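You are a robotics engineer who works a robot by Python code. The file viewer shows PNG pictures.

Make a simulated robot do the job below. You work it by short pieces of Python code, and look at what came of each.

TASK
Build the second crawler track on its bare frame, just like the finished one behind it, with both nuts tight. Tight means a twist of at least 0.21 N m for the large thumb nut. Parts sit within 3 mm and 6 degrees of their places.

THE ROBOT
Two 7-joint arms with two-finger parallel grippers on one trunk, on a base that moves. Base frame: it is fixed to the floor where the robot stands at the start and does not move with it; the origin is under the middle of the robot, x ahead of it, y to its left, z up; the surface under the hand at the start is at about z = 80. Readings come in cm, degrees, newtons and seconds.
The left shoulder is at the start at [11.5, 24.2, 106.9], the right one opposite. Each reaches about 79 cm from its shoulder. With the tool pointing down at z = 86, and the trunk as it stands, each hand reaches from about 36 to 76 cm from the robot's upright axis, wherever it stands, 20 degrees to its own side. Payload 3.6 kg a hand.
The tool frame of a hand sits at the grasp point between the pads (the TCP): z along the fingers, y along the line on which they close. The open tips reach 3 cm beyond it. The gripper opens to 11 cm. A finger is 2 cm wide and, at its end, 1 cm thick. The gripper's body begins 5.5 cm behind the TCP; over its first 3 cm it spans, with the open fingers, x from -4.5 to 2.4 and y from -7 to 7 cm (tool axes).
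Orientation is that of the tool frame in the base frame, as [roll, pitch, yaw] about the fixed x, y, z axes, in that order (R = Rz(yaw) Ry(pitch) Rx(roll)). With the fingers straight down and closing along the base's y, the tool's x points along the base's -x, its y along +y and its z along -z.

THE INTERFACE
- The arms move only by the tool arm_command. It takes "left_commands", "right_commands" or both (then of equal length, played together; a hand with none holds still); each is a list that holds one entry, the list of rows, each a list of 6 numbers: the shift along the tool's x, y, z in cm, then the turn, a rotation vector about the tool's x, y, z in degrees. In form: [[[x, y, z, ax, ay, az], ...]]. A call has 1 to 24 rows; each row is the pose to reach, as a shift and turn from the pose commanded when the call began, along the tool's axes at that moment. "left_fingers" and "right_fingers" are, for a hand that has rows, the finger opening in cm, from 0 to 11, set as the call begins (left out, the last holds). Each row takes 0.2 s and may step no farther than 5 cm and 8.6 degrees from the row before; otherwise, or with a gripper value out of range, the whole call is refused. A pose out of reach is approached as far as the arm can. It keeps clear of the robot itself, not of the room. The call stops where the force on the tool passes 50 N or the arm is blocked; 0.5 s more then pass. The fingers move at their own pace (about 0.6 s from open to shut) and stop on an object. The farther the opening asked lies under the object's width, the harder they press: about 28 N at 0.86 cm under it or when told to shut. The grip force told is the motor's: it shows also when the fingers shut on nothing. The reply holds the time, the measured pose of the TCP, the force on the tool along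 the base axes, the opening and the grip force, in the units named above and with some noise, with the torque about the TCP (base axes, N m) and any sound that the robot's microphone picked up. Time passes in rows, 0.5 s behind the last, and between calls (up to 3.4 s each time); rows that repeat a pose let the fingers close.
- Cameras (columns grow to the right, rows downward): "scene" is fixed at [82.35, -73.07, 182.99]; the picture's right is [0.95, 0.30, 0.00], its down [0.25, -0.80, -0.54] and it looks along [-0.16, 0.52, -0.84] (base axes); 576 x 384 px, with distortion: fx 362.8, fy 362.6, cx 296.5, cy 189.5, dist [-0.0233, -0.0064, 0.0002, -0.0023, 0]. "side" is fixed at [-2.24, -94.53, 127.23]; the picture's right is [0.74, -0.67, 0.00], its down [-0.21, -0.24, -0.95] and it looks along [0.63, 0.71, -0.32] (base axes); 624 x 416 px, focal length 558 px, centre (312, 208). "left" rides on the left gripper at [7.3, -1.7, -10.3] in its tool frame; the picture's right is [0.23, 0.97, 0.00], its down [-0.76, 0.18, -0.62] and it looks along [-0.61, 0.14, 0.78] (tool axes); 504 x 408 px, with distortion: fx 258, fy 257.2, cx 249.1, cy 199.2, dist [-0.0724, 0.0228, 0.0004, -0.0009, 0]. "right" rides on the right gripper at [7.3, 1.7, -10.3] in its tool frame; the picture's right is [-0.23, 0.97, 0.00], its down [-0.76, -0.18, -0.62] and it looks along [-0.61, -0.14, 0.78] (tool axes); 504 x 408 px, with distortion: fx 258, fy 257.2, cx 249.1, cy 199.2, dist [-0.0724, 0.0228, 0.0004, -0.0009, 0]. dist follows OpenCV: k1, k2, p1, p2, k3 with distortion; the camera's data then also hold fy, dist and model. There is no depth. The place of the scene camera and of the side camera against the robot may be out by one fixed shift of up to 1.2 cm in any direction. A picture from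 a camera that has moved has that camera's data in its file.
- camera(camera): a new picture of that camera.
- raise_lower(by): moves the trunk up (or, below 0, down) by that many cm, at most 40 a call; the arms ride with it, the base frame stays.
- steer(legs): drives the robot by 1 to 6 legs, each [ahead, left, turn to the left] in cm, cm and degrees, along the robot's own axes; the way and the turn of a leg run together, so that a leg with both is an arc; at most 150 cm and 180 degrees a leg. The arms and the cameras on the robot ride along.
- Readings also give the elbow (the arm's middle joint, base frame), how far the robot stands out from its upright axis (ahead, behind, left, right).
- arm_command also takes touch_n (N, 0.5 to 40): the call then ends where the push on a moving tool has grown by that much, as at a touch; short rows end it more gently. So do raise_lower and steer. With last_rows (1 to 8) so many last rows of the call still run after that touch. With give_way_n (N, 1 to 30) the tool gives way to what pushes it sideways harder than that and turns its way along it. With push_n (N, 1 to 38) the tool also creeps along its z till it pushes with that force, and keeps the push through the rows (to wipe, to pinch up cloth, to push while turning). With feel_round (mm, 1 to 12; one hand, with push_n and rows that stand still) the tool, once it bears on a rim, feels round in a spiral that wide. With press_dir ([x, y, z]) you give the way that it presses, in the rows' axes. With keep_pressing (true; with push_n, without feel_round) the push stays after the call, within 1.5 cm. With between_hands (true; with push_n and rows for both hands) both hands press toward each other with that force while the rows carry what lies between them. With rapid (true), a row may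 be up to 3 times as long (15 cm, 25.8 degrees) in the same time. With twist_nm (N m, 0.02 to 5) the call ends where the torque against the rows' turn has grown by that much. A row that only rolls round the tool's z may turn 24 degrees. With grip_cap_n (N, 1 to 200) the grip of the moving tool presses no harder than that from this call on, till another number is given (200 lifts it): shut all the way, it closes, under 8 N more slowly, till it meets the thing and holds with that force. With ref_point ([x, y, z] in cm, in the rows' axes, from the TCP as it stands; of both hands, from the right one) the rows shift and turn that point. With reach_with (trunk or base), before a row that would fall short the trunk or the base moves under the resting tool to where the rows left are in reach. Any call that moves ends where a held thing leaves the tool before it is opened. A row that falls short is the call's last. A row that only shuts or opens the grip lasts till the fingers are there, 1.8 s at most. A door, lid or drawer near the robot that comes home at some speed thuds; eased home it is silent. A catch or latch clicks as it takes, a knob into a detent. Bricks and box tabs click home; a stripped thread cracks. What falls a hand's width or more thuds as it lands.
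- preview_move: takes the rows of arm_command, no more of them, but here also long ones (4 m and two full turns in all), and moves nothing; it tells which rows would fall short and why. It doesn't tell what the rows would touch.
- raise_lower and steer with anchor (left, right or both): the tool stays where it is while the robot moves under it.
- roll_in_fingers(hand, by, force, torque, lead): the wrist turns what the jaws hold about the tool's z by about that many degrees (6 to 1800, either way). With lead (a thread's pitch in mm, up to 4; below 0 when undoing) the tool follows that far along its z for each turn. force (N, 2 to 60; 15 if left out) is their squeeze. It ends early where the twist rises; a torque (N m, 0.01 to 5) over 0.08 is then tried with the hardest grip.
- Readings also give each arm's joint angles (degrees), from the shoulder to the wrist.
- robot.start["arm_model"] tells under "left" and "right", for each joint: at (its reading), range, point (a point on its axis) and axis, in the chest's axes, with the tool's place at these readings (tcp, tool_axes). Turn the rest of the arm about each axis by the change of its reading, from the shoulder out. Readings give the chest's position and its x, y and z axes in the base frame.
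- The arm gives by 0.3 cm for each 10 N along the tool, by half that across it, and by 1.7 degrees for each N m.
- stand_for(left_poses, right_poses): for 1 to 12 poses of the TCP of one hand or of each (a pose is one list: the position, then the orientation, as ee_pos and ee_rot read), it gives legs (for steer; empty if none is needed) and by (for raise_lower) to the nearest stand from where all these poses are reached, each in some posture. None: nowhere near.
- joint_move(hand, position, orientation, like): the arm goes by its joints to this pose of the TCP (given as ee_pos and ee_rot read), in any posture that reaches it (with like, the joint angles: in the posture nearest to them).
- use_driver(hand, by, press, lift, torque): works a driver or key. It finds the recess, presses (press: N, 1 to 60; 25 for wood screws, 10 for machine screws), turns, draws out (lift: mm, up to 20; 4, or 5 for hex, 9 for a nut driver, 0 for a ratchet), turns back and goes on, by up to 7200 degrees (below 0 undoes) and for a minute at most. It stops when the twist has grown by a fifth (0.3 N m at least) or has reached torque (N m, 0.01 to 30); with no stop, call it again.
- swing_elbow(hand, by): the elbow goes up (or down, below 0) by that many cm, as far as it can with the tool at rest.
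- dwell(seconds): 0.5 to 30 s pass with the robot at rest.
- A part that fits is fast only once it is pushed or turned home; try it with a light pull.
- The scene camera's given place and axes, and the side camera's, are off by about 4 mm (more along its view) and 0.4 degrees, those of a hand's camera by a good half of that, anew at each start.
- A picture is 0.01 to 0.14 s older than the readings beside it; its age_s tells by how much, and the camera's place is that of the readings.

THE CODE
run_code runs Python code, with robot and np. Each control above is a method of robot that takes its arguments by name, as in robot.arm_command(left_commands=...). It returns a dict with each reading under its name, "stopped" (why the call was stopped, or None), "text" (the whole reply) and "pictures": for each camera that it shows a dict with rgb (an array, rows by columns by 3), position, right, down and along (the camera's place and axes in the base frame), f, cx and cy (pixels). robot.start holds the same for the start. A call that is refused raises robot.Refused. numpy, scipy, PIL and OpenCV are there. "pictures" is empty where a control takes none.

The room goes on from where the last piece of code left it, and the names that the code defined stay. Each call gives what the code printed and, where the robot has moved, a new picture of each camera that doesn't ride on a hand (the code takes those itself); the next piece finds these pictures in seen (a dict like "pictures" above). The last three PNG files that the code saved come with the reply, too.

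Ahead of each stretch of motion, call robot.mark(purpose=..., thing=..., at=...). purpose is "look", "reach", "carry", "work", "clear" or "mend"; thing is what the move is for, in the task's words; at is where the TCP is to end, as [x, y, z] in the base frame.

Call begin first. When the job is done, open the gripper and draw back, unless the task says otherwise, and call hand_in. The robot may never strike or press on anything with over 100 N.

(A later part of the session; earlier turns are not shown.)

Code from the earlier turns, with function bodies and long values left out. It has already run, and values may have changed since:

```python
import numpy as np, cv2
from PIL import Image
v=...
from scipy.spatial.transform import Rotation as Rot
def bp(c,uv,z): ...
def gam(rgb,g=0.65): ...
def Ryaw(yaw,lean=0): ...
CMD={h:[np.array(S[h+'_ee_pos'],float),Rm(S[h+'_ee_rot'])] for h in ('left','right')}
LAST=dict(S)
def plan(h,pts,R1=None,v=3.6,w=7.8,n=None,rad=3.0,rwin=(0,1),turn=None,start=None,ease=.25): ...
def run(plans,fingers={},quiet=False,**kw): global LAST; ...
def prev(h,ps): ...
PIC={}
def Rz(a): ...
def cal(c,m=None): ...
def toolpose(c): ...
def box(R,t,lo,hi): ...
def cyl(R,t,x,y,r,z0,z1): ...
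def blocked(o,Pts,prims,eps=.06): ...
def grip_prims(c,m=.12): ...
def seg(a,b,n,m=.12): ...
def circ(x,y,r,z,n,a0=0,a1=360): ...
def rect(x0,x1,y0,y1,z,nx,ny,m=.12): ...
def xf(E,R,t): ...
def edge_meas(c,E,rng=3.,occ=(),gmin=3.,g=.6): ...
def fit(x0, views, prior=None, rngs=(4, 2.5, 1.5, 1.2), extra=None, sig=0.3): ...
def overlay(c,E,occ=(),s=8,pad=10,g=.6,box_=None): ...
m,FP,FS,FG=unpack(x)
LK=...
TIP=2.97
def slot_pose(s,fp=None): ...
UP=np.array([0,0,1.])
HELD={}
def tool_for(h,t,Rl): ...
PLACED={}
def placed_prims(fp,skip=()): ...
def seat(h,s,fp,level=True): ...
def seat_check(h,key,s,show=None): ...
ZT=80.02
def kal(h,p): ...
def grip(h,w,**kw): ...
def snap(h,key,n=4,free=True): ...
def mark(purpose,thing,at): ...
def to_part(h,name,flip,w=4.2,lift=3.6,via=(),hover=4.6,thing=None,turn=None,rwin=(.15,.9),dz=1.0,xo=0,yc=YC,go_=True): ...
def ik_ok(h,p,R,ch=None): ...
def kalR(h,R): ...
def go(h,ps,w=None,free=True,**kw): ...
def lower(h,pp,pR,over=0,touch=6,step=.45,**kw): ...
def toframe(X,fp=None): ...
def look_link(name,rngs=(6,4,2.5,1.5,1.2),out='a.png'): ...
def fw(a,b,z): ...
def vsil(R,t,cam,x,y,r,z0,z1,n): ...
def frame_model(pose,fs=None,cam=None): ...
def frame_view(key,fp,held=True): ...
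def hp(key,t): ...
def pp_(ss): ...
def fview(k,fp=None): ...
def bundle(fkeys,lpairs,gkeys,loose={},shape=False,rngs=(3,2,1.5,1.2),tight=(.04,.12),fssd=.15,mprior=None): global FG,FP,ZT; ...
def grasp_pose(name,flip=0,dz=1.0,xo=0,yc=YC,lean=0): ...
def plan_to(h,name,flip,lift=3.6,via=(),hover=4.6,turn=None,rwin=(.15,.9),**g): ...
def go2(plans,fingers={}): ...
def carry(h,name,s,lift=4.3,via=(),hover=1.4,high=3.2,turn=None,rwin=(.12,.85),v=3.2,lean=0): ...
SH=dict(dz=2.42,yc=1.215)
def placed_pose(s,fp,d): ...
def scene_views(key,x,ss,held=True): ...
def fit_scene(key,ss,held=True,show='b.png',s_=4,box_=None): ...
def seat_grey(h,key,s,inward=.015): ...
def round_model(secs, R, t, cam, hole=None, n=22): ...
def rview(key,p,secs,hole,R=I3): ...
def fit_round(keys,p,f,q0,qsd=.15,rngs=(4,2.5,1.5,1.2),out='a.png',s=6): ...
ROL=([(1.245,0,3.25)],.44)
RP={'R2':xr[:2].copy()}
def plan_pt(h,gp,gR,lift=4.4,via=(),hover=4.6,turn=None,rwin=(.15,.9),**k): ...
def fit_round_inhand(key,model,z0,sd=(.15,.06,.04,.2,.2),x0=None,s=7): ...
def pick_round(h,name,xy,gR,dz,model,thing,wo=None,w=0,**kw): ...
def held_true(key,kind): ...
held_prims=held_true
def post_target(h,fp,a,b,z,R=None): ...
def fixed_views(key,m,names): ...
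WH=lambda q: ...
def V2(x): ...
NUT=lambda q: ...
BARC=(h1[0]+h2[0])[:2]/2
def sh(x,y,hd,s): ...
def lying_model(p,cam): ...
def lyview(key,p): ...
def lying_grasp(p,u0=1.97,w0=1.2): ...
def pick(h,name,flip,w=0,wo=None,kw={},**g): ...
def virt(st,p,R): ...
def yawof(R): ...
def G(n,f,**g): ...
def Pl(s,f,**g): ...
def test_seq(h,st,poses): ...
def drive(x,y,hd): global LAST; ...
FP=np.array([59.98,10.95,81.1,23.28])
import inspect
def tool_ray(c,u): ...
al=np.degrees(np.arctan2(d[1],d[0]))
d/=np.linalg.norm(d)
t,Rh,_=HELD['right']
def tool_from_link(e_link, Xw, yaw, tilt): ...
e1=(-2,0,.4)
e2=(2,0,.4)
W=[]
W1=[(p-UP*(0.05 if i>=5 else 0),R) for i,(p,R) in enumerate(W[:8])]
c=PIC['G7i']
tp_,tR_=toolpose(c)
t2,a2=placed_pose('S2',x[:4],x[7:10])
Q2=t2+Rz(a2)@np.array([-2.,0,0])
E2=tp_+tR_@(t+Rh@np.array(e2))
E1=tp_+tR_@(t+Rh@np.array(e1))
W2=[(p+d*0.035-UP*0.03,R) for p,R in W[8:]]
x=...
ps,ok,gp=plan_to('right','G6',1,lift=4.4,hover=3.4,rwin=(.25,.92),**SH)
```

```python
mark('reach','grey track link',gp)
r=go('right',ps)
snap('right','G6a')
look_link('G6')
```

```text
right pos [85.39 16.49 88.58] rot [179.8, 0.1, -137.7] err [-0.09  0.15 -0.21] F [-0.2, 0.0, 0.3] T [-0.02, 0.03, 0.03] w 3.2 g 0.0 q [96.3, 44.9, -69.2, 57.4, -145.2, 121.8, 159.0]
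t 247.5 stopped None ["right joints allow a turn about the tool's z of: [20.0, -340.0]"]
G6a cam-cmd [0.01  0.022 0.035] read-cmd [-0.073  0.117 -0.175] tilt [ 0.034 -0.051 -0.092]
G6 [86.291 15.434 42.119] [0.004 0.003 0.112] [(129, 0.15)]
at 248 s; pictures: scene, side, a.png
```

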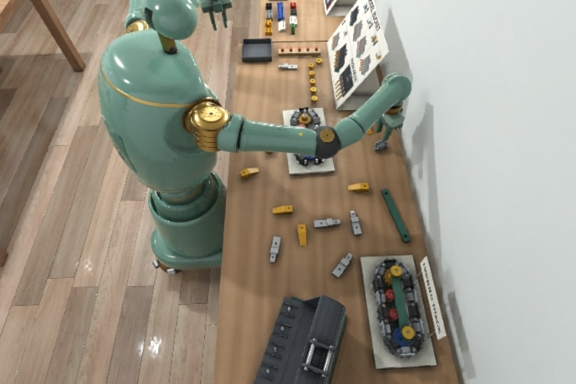

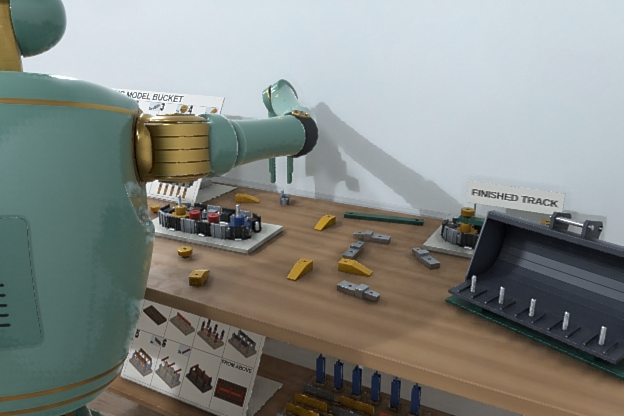

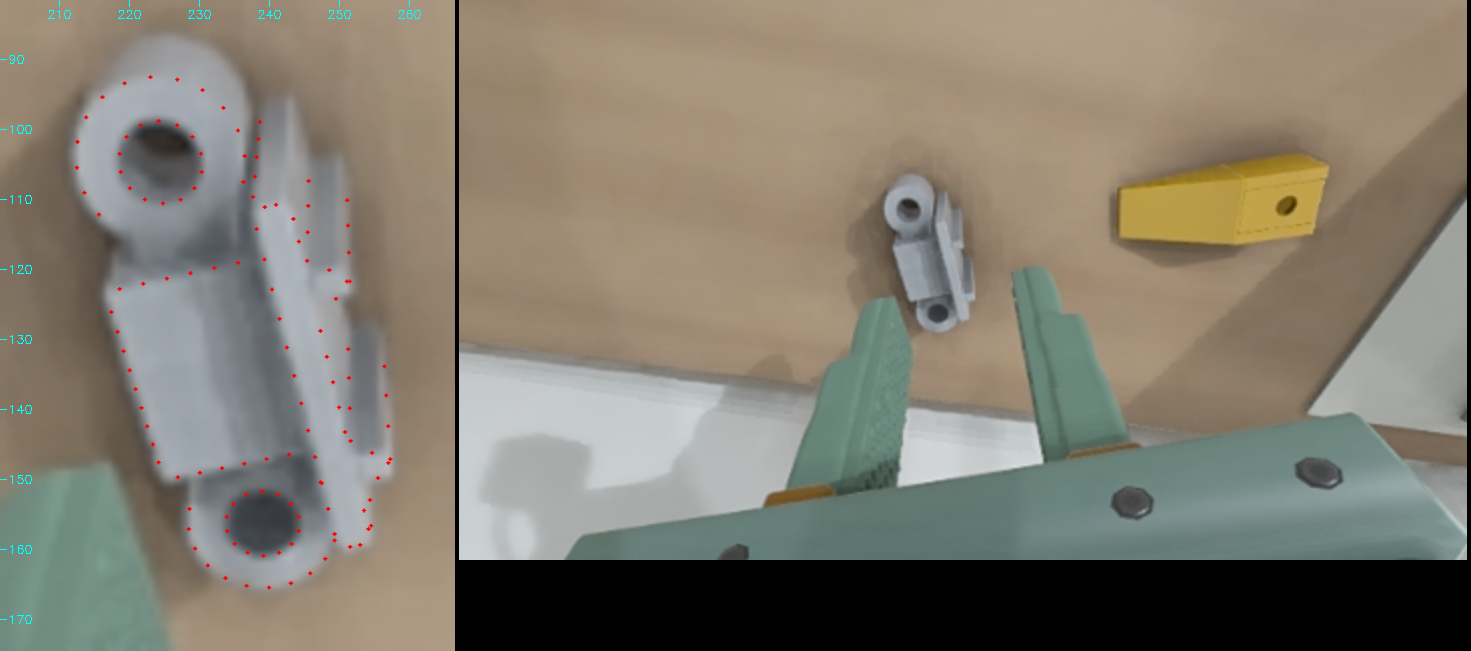

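```python
pick('right','G6',1,wo=1.8,**SH)
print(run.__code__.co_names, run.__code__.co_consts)
t_,a_=slot_pose('T34',FP)
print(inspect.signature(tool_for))
tp2,tR2=tool_for('right',t_,Rz(a_)) if True else None
print(tp2,yawof(tR2))
p0=CMD['right'][0]
ps=plan('right',[p0+UP*5.4,np.r_[tp2[:2],tp2[2]+4.8],tp2+UP*3.4],tR2,v=3.0,w=8.4,rad=2.5,rwin=(.1,.95))
print(len(ps),prev('right',ps[:24]))
for p,R in ps: print(np.round(p,1), round(yawof(R)))
```

```text
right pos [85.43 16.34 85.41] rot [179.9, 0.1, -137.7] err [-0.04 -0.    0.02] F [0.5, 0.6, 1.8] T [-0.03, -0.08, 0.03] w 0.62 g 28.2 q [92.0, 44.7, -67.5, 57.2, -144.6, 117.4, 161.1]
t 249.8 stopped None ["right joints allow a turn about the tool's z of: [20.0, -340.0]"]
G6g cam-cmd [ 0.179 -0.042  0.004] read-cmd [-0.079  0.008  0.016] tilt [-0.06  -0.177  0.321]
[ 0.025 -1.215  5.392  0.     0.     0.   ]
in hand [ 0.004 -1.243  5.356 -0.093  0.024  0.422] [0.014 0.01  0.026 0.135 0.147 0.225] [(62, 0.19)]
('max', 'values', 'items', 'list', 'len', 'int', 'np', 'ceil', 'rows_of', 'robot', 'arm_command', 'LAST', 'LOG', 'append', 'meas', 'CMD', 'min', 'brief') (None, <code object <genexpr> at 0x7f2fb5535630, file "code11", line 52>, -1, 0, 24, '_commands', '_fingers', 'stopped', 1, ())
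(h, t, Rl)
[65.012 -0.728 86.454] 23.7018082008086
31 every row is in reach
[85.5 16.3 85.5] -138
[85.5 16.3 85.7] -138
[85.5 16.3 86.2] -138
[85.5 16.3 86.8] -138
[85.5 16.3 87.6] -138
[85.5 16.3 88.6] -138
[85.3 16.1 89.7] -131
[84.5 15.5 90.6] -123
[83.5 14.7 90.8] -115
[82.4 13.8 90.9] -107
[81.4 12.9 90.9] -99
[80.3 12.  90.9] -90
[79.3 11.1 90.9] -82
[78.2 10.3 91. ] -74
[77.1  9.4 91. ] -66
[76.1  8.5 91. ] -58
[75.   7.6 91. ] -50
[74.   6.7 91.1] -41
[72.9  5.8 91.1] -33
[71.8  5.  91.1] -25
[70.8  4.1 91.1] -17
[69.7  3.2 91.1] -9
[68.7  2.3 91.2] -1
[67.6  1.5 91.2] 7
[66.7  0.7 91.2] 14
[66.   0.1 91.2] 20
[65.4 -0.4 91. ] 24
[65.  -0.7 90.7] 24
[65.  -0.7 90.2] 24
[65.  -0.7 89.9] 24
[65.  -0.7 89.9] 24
at 250 s; pictures: scene, side
```

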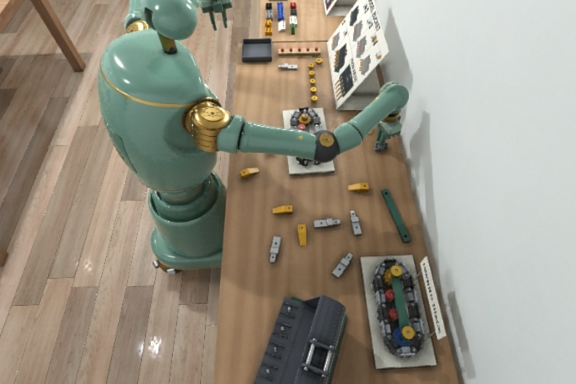

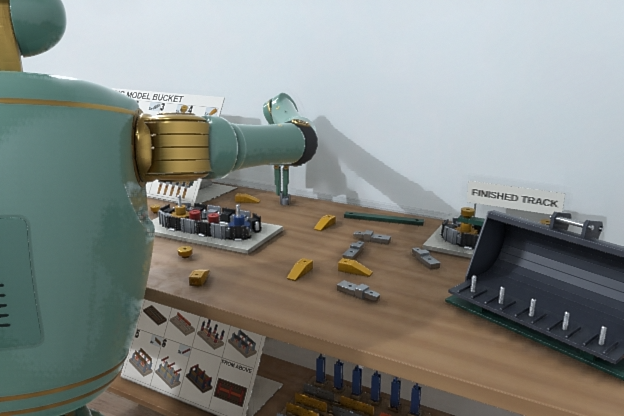

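```python
y0=yawof(CMD['right'][1]); y1=yawof(tR2); dy=(y1-y0)%360
R0c=CMD['right'][1]
fr=np.r_[0,0,.012,np.linspace(.012,.993,20)[1:],1,1]
s_=np.r_[0,0,0,(np.linspace(0,1,21)[1:-1]),1,1]
s_=np.clip(s_,0,1); s_=.5*s_+.5*(3*s_**2-2*s_**3)
zs=np.r_[p0[2]+.5,p0[2]+1.7,p0[2]+3.3,p0[2]+4.7,np.linspace(p0[2]+5.5,tp2[2]+4.8,17),tp2[2]+4.55,tp2[2]+3.9,tp2[2]+3.4]
ps=[]
for f_,s1,z in zip(fr,s_,zs):
    Ra=Rz(dy*f_)@R0c; Rb=Rz(-dy*(1-f_))@tR2
    R=Ra@Rot.from_rotvec(Rot.from_matrix(Ra.T@Rb).as_rotvec()*f_).as_matrix()
    ps.append((np.r_[p0[:2]+(tp2-p0)[:2]*s1,z],R))
print(len(ps),max(np.degrees(Rot.from_matrix(a[1].T@b[1]).magnitude()) for a,b in zip(ps,ps[1:])))
ok=prev('right',ps); print(ok)
assert ok.startswith('every')
mark('carry','grey track link',tp2)
r=go('right',ps)
snap('right','G6h')
if LAST['right_gripper_width']>.4:
    pp,pR=seat_grey('right','G6h','T34')
    print(pp, CMD['right'][0])
```

```text
24 8.340757245453513
every row is in reach
right pos [64.95 -0.64 89.7 ] rot [179.8, 0.1, 23.7] err [-0.06  0.09 -0.15] F [0.4, 0.8, -0.4] T [-0.04, -0.01, 0.0] w 0.62 g 27.9 q [98.6, 85.9, -78.9, 133.6, -125.4, 114.8, 39.0]
t 255.0 stopped None ["right joints allow a turn about the tool's z of: [130.0, -210.0]"]
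G6h cam-cmd [ 0.017  0.002 -0.083] read-cmd [-0.054  0.072 -0.112] tilt [-0.184 -0.093  0.037]
frame d [-0.044  0.064  0.087  0.036] [0.005 0.006 0.012 0.041] [(60, 0.13), (94, 0.37), (1, 0.04)]
  S3 [ 0.018  0.009 -1.324] [0.008 0.008 0.216]
  S4 [-0.007  0.011  0.159] [0.056 0.036 0.871]
pin gap 3.9609448345485254 mid off [ 0.021 -0.012  0.08 ] yaw off 0.18030004354631046
correction [-0.044  0.061 -3.189] turn 0.14466177322981366
[64.96  -0.651 86.623] [65.004 -0.712 89.812]
at 255 s; pictures: scene, side, b.png
```

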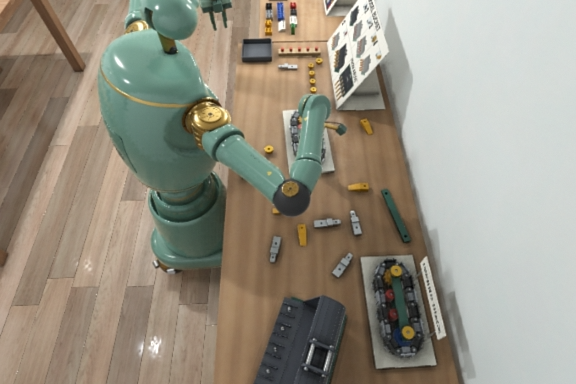

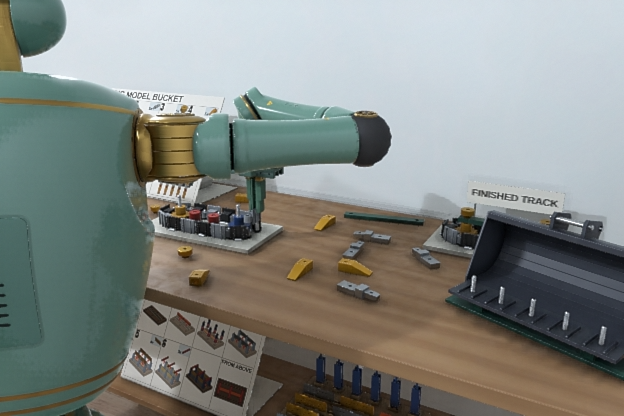

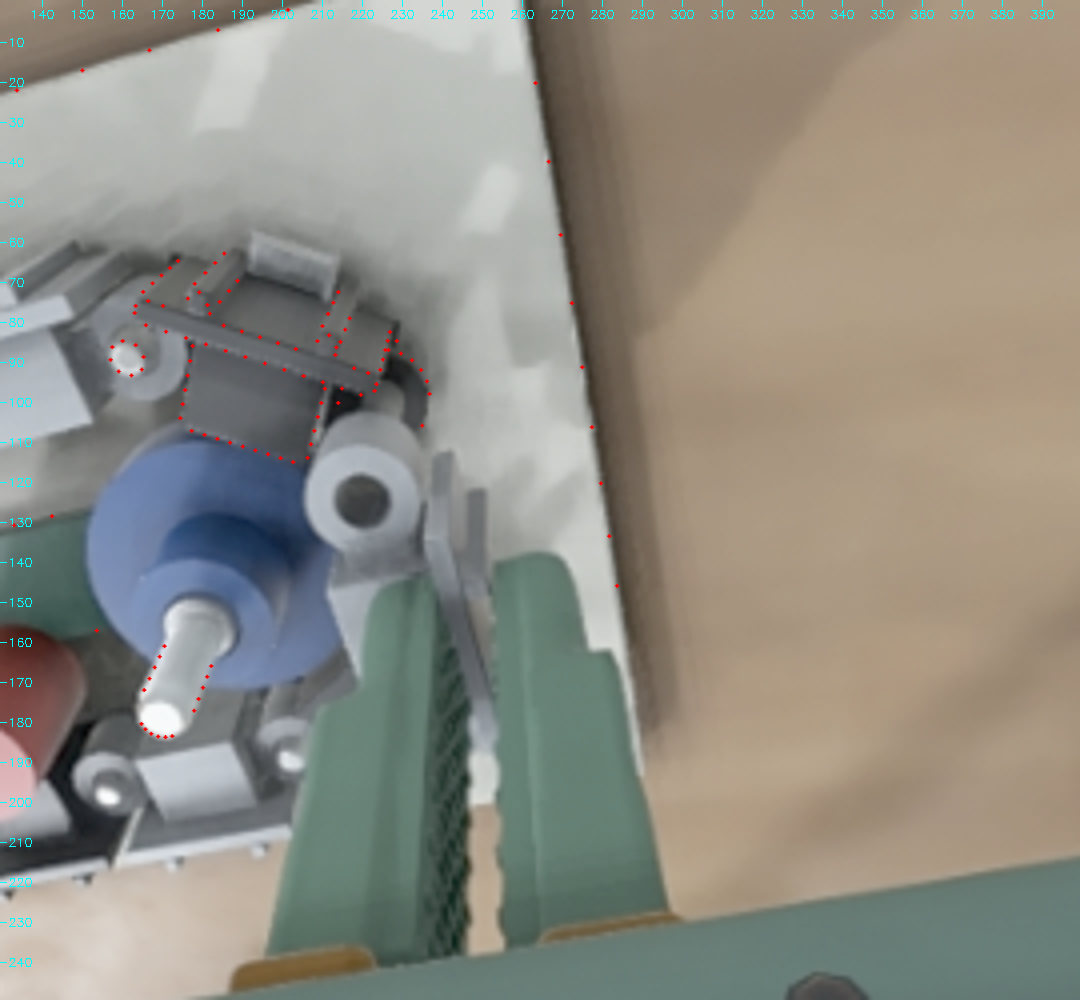

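```python
pp2=pp+Rz(FP[3])@np.array([-.01,-.015,0]); pR2=Rz(.2)@pR
r=lower('right',pp2,pR2,over=0.02,touch=7,step=.4)
snap('right','G6s',free=False)
print(seat_check('right','G6s','T34'))
x=fit_scene('G6s',['S3','S4'])
```

```text
right pos [64.89 -0.63 86.64] rot [179.7, 0.1, 24.1] err [-0.07  0.04  0.04] F [-0.6, -0.8, 0.5] T [0.0, 0.02, -0.01] w 0.62 g 28.2 q [94.2, 85.8, -81.2, 133.6, -126.9, 108.1, 42.0]
t 257.2 stopped None ["right joints allow a turn about the tool's z of: [130.0, -210.0]"]
height over seat 0.016982849029261615
G6s cam-cmd [ 0.102 -0.064 -0.079] read-cmd [-0.067  0.039  0.037] tilt [-0.158 -0.126  0.143]
frame d [-0.07   0.046  0.053 -0.035] [(51, 0.1)] link in slot (along,out,up) [-0.016 -0.     0.094] yaw 0.3797331658755638
[59.91  10.996 81.153 23.245]
frame d [-0.07   0.047  0.054 -0.048] [0.005 0.006 0.01  0.042] [(53, 0.1), (86, 0.38), (0, None)]
  S3 [ 0.026 -0.005 -1.169] [0.007 0.007 0.23 ]
  S4 [0. 0. 0.] [0.06 0.05 1.  ]
at 257 s; pictures: scene, side, b.png
```

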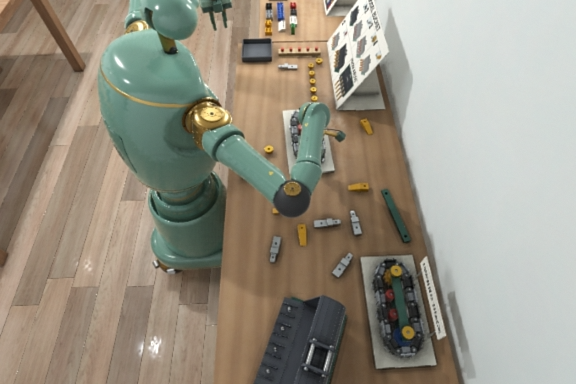

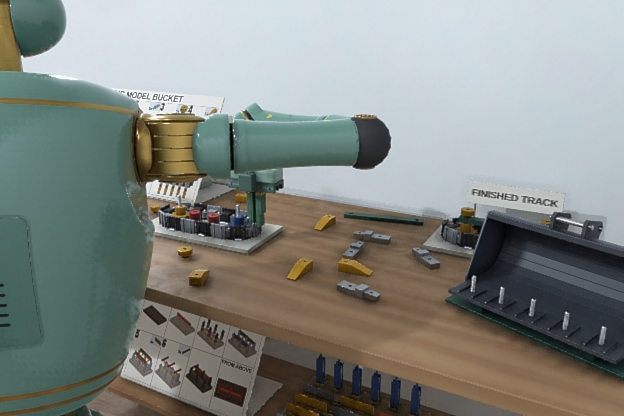

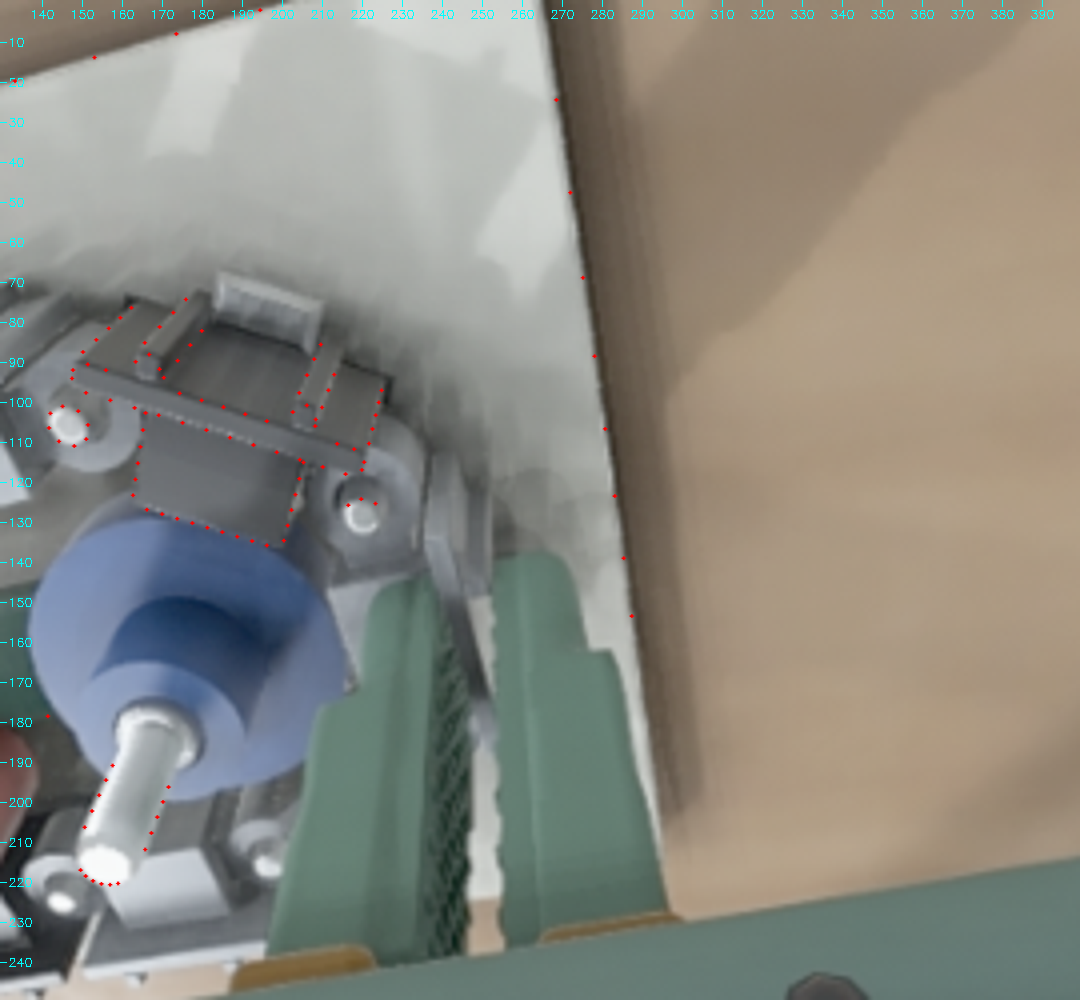

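```python
PLACED['T34']='G6'
mark('clear','grey track link',CMD['right'][0]+UP*3.6)
grip('right',1.6)
u=np.array([np.cos(np.radians(-57.5)),np.sin(np.radians(-57.5))])
gp=np.r_[np.array(BARC[:2])+2*u,ZT+TIP+.17]; gR=Ryaw(-57.5)
ps,ok=plan_pt('right',gp,gR,lift=3.6,hover=4.8,rwin=(.2,.9))
for p,R in ps: print(np.round(p,1), round(yawof(R)))
assert ok
mark('reach','green bar',gp)
r=go('right',ps)
snap('right','BARa')
c=PIC['BARa']
Image.fromarray(cv2.resize(gam(c['rgb'],.8).astype(np.uint8),None,fx=3,fy=3,interpolation=cv2.INTER_CUBIC)).save('a.png')
```

```text
right pos [65.   -0.69 86.64] rot [179.7, 0.1, 24.1] err [ 0.04 -0.02  0.04] F [0.3, 0.3, -0.5] T [0.04, -0.01, 0.0] w 1.59 g 0.0 q [94.1, 85.8, -81.3, 133.7, -126.9, 108.0, 42.1]
t 257.7 stopped None ["right joints allow a turn about the tool's z of: [130.0, -210.0]"]
right 20 every row is in reach
[65.  -0.7 86.8] 24
[65.  -0.7 87.6] 24
[65.  -0.7 88.8] 24
[66.1 -1.1 89.9] 24
[68.2 -1.8 90.1] 24
[70.5 -2.6 89.9] 20
[72.8 -3.5 89.8] 12
[75.1 -4.3 89.7] 5
[77.5 -5.1 89.6] -3
[79.8 -5.9 89.5] -11
[82.1 -6.8 89.4] -19
[84.4 -7.6 89.3] -26
[86.7 -8.4 89.2] -34
[89.  -9.2 89.1] -42
[ 91.3 -10.   89. ] -50
[ 93.4 -10.8  88.9] -57
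[ 95.  -11.4  88.8] -57
[ 96.2 -11.8  88.6] -57
[ 96.6 -11.9  88.2] -57
[ 96.6 -11.9  87.9] -57
right pos [ 96.63 -12.    88.06] rot [179.9, -0.1, -57.3] err [ 0.   -0.07  0.12] F [0.3, 0.5, -0.3] T [0.02, 0.0, 0.02] w 1.59 g 0.0 q [98.7, 73.2, -79.4, 48.9, -131.3, 112.5, 49.0]
t 262.3 stopped None ["right joints allow a turn about the tool's z of: [120.0, -220.0]"]
BARa cam-cmd [ 0.033 -0.042 -0.003] read-cmd [-0.002 -0.046  0.097] tilt [-0.252 -0.119  0.153]
at 262 s; pictures: scene, side, a.png
```

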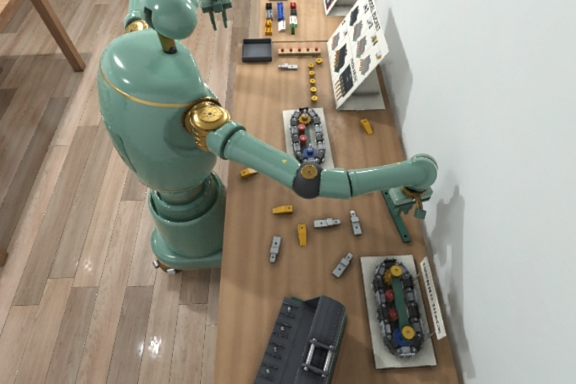

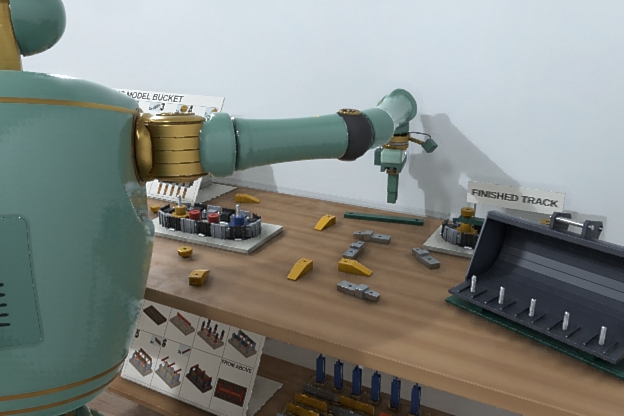

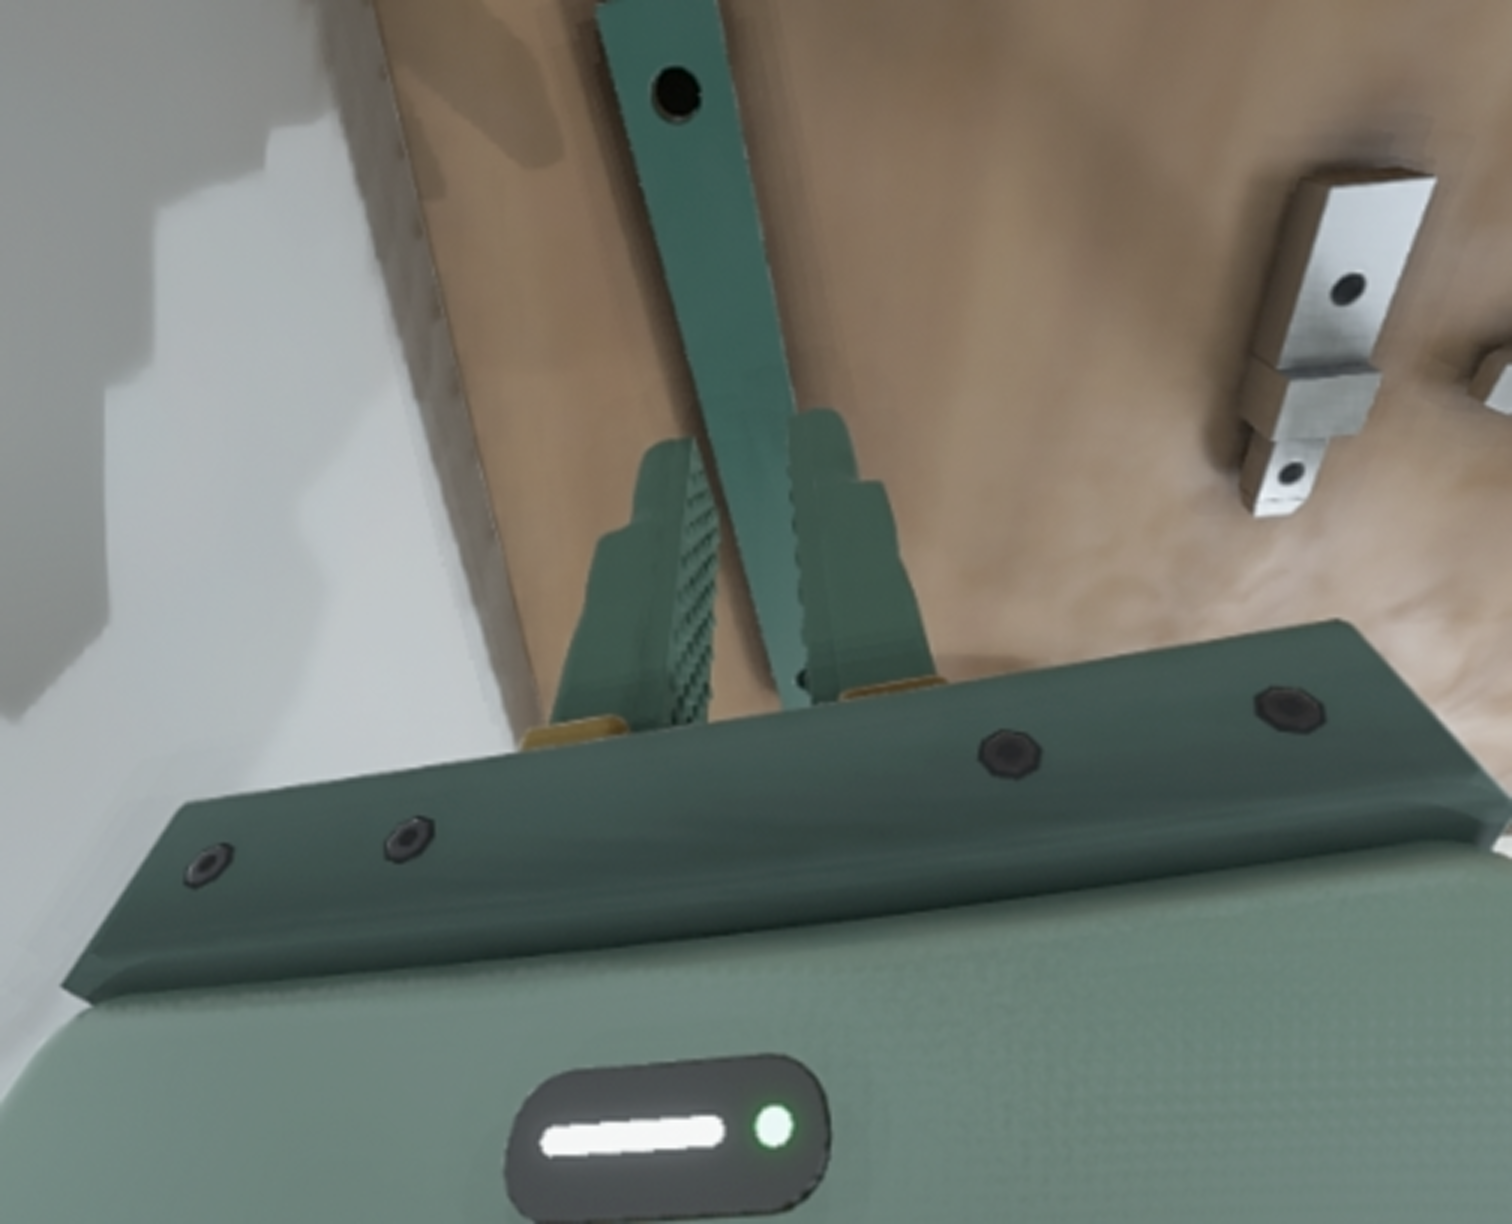

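```python
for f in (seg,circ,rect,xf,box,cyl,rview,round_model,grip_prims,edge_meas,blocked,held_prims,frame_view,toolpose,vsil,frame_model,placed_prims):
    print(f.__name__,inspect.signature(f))
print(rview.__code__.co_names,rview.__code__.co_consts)
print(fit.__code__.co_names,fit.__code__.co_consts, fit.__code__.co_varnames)
e=seg((0,0,0),(1,0,0),3); print(type(e),np.shape(e),e)
e=circ((0,0,0),1,3) ; print(e)
v=rview('R1a',RP['R1'],ROL) if rview.__code__.co_argcount==3 else None
print(type(v),len(v),[type(a) for a in v],np.shape(v[1]))
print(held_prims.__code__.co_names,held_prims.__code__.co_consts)
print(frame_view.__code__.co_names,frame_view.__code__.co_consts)
print(PIC['BARa'].keys())
```

```text
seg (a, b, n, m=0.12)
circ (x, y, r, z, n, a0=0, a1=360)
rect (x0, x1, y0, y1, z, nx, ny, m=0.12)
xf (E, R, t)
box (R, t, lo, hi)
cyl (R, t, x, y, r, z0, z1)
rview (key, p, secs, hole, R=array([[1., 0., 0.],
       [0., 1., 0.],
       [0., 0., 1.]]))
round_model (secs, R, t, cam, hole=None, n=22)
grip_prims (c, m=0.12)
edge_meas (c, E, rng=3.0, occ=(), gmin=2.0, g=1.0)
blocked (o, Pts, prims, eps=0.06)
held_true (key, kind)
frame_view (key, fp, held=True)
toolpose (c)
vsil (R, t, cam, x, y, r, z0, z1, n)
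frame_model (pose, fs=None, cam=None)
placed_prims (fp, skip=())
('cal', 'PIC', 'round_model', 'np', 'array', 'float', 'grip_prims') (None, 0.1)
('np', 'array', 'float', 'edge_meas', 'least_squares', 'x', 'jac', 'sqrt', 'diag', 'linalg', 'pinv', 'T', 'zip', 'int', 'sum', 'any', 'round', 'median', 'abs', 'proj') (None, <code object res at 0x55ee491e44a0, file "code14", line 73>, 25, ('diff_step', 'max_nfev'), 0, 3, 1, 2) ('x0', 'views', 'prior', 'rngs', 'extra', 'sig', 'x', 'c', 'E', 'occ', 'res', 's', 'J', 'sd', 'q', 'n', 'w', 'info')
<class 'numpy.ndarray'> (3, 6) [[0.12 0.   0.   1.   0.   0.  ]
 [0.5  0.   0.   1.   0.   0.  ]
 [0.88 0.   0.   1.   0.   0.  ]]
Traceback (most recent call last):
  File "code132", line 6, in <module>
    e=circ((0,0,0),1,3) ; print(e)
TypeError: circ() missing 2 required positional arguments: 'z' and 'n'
at 262 s; pictures: none, as the robot has not moved
```

```python
BK=dict(w=1.2,h=.96,r=.45,L=9.6)
def bar_model(R,t,k=None):
    k=k or BK
    w,h,r,L=k['w'],k['h'],k['r'],k['L']
    E=[seg((-L,w,h),(L,w,h),46,.02),seg((-L,-w,h),(L,-w,h),46,.02),circ(8,0,r,h,20),circ(-8,0,r,h,10),seg((L,-w,h),(L,w,h),6)]
    return xf(np.vstack(E),R,t)
def barview(key,x,k=None):
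    c=cal(PIC[key])
    return (c,bar_model(Rz(x[2]),np.array([x[0],x[1],ZT]),k),grip_prims(PIC[key]))
def kk(x): return dict(w=x[3],h=x[4],r=x[5],L=x[6])
x0=np.array([95.55,-10.25,-57.5,1.2,.96,.45,9.6]); sd0=np.array([1,1,3,.2,.03,.1,.5])
try:
    out=fit(x0,lambda x:[barview('BARa',x,kk(x))],prior=sd0,rngs=(6,4,2.5,1.5,1.2))
except Exception as e:
    print('ERR',e); out=fit(x0,lambda x:[barview('BARa',x,kk(x))],prior=(x0,sd0),rngs=(6,4,2.5,1.5,1.2))
print(out)
xb=out[0]
c,E,occ=barview('BARa',xb,kk(xb))
Image.fromarray(overlay(c,E,occ,s=5,box_=(170,0,330,250))).save('a.png')
```

```text
(array([1., 1., 1., 1., 1., 1., 1.]), array([1., 1., 1., 1., 1., 1., 1.]), [(0, None)])
at 262 s; pictures: a.png
```

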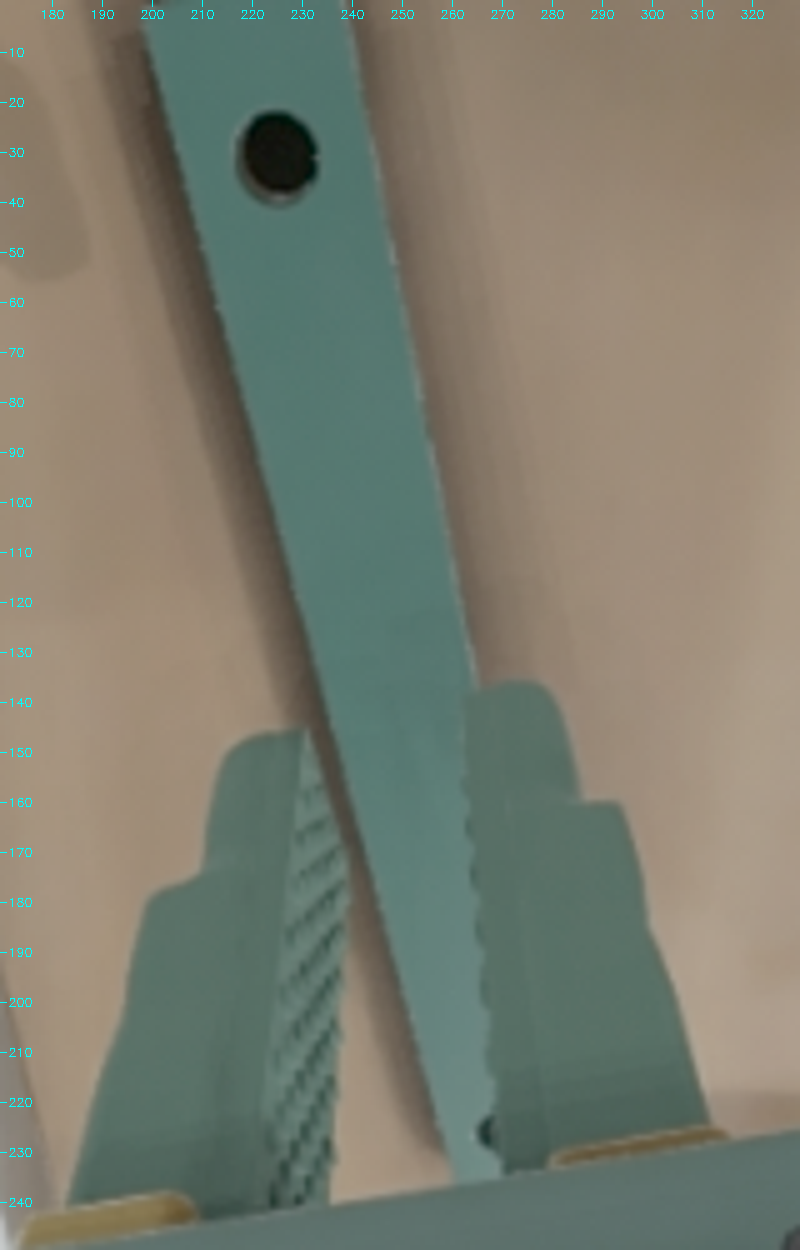

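```python
out=fit(x0,lambda x:[barview('BARa',x,kk(x))],prior=(x0,sd0),rngs=(6,4,2.5,1.5,1.2))
print(out)
xb=out[0]
c,E,occ=barview('BARa',xb,kk(xb))
Image.fromarray(overlay(c,E,occ,s=5,box_=(170,0,330,250))).save('a.png')
print(bp(c,(267.5,225.8),ZT+.96),bp(c,(224.8,31),ZT+.96))
```

```text
(array([ 95.747, -10.246, -58.36 ,   1.11 ,   0.96 ,   0.485,   9.591]), array([0.005, 0.006, 0.038, 0.004, 0.03 , 0.004, 0.5  ]), [(81, 0.1)])
[91.815 -3.457 80.961] [ 99.967 -17.081  80.961]
at 262 s; pictures: a.png
```

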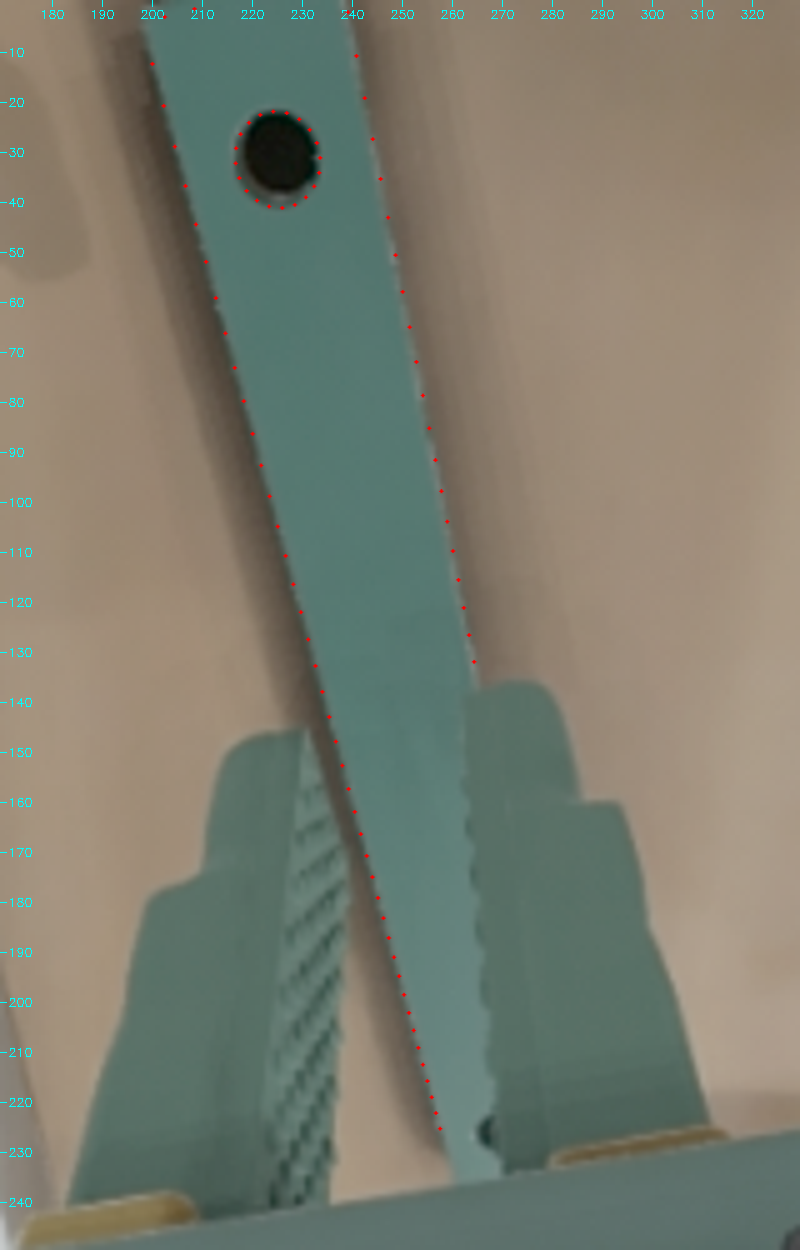

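```python
BK=kk(xb); BK['L']=9.9
u=np.array([np.cos(np.radians(xb[2])),np.sin(np.radians(xb[2]))])
gp=np.r_[xb[:2]+2*u,ZT+TIP+.15]; gR=Ryaw(xb[2])
ps=plan('right',[gp+UP*3.2,gp],gR,n=7,rwin=(0,.5),rad=1.2)
print(prev('right',ps))
mark('reach','green bar',gp)
r=go('right',ps,w=3.7)
print(LAST['right_force'])
if r.get('stopped') is None and abs(LAST['right_force'][2])<6:
    grip('right',0)
    snap('right','BARg',free=False)
    c=PIC['BARg']
    Image.fromarray(cv2.resize(gam(c['rgb'][:260,150:350],.8).astype(np.uint8),None,fx=4,fy=4,interpolation=cv2.INTER_CUBIC)).save('a.png')
```

```text
every row is in reach
right pos [ 96.96 -11.86  83.2 ] rot [179.8, -0.3, -58.2] err [0.16 0.09 0.08] F [0.0, 0.6, 0.5] T [0.0, -0.01, -0.02] w 3.71 g 0.1 q [90.5, 71.5, -77.3, 46.2, -125.1, 103.8, 53.0]
t 264.1 stopped None ["right joints allow a turn about the tool's z of: [120.0, -220.0]"]
[0.0, 0.6, 0.5]
right pos [ 96.77 -11.97  83.22] rot [179.8, -0.3, -58.2] err [-0.05 -0.04  0.09] F [-1.0, 0.3, -0.3] T [0.01, -0.04, 0.05] w 2.15 g 28.3 q [90.4, 71.5, -77.3, 46.1, -125.0, 103.7, 52.9]
t 264.8 stopped None ["right joints allow a turn about the tool's z of: [120.0, -220.0]"]
BARg cam-cmd [ 0.093 -0.232 -0.15 ] read-cmd [-0.053 -0.036  0.086] tilt [-0.083  0.1    0.132]
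at 265 s; pictures: scene, side, a.png
```

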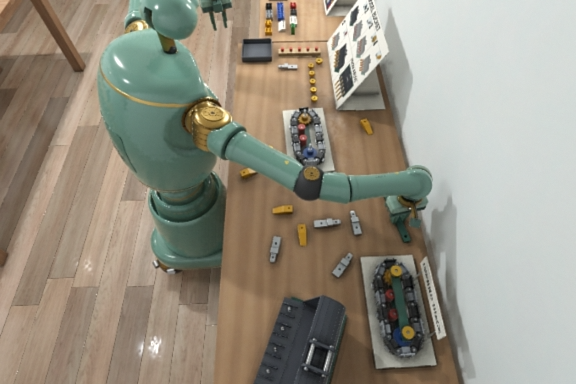

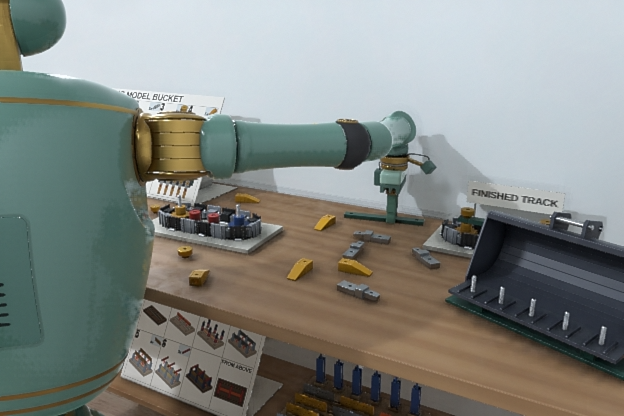

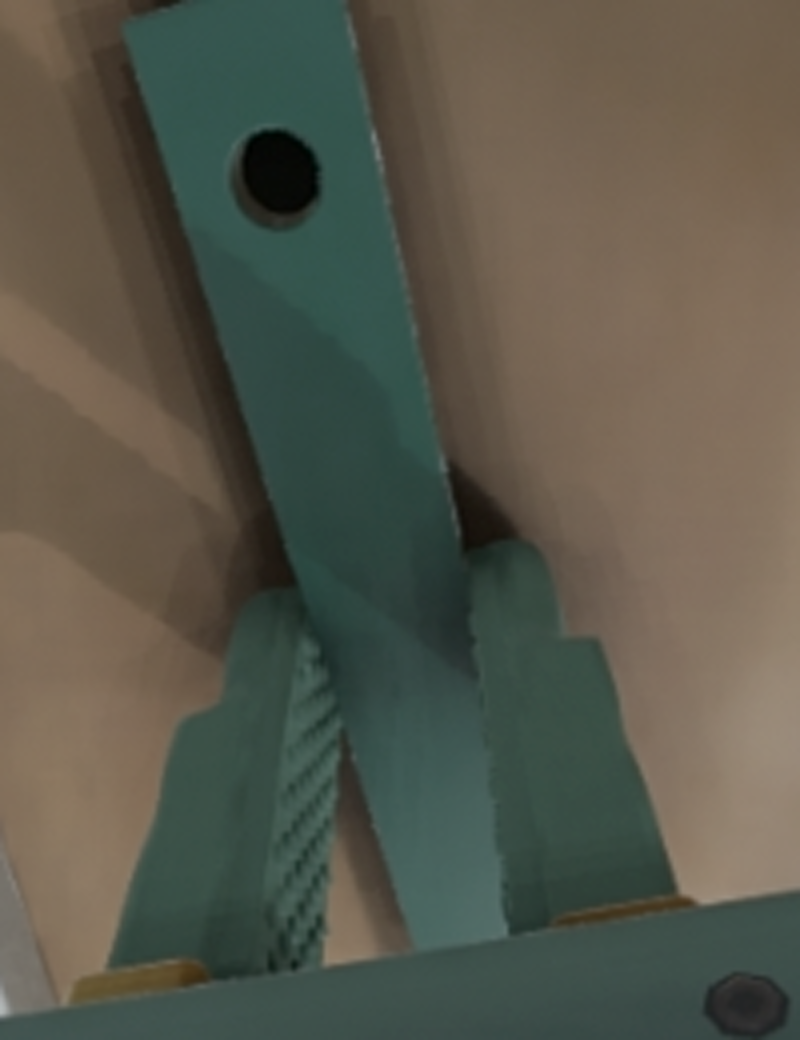

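```python
def k2(x): return dict(w=x[3],h=x[4],r=x[5],L=x[6])
x0=np.r_[xb,xb[:3]]; x0[6]=9.7; sd0=np.array([1,1,3,.2,.15,.1,.5,.3,.3,1])
out=fit(x0,lambda x:[barview('BARa',x[:3],k2(x)),barview('BARg',x[7:10],k2(x))],prior=(x0,sd0),rngs=(6,4,2.5,1.5,1.2))
print(out); xb2=out[0]; BK=k2(xb2)
F0=np.diag([1.,-1,-1])
def bar_inhand_view(key,x):
    tp_,tR_=toolpose(PIC[key]); Rh=Rot.from_rotvec(np.radians(x[3:6])).as_matrix()@F0
    return (cal(PIC[key]),bar_model(tR_@Rh,tp_+tR_@x[:3]),grip_prims(PIC[key]))
def fit_bar_inhand(key,x0,sd):
    x,s,info=fit(np.array(x0,float),lambda x:[bar_inhand_view(key,x)],prior=(np.array(x0,float),np.array(sd)),rngs=(4,2.5,1.5,1.2))
    print('bar in hand',np.round(x,3),np.round(s,3),info)
    HELD['right']=(x[:3].copy(),Rot.from_rotvec(np.radians(x[3:6])).as_matrix()@F0,x)
    return x
tp_,tR_=toolpose(PIC['BARg'])
th=tR_.T@(np.r_[xb2[7:9],ZT]-tp_); rv=np.degrees(Rot.from_matrix(tR_.T@Rz(xb2[9])@F0.T).as_rotvec())
print(th,rv)
xh=fit_bar_inhand('BARg',np.r_[th,rv],(.2,.1,.03,.15,.15,.5))
c,E,occ=bar_inhand_view('BARg',xh)
Image.fromarray(overlay(c,E,occ,s=4,box_=(160,0,330,250))).save('a.png')
def bar_target(fp,dz=0):
    t,Rh,_=HELD['right']; Rl=Rz(fp[3]-90); R=Rl@Rh.T
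    return np.array([fp[0],fp[1],fp[2]+FS['ha']+dz])-R@t,R
pp,pR=bar_target(FP); print(pp,yawof(pR))
p0=CMD['right'][0]
ps=plan('right',[p0+UP*6.5,np.r_[p0[:2]*.6+pp[:2]*.4,pp[2]+4.4],pp+UP*4.4,pp+UP*3.3],pR,v=2.8,rad=3,rwin=(.2,.8))
print(len(ps),prev('right',ps))
for p,R in ps: print(np.round(p,1), round(yawof(R)))
```

```text
(array([ 95.745, -10.251, -58.368,   1.107,   1.001,   0.484,   9.712,  95.759, -10.229, -58.394]), array([0.006, 0.013, 0.038, 0.009, 0.115, 0.005, 0.02 , 0.009, 0.018, 0.05 ]), [(80, 0.12), (60, 0.15)])
[-2.014  0.008  3.131] [ 0.043 -0.065  0.068]
bar in hand [-2.013  0.009  3.127  0.037 -0.068  0.065] [0.006 0.007 0.023 0.149 0.137 0.054] [(60, 0.16)]
[60.786  9.109 88.13 ] -66.65543783914116
23 every row is in reach
[ 96.8 -11.9  83.4] -58
[ 96.8 -11.9  84.1] -58
[ 96.8 -11.9  85.3] -58
[ 96.8 -11.9  87. ] -58
[ 96.2 -11.5  89. ] -58
[ 94.1 -10.4  90.2] -58
[91.8 -9.  90.7] -59
[89.4 -7.6 91.1] -60
[87.  -6.2 91.6] -60
[84.6 -4.8 92.1] -61
[82.2 -3.4 92.4] -62
[79.8 -2.  92.5] -63
[77.4 -0.6 92.5] -64
[75.   0.8 92.5] -65
[72.6  2.2 92.5] -65
[70.1  3.7 92.5] -66
[67.7  5.1 92.5] -67
[65.4  6.4 92.5] -67
[63.5  7.5 92.5] -67
[62.1  8.4 92.5] -67
[61.   9.  92.3] -67
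[60.8  9.1 91.7] -67
[60.8  9.1 91.4] -67
at 265 s; pictures: scene, side, a.png
```

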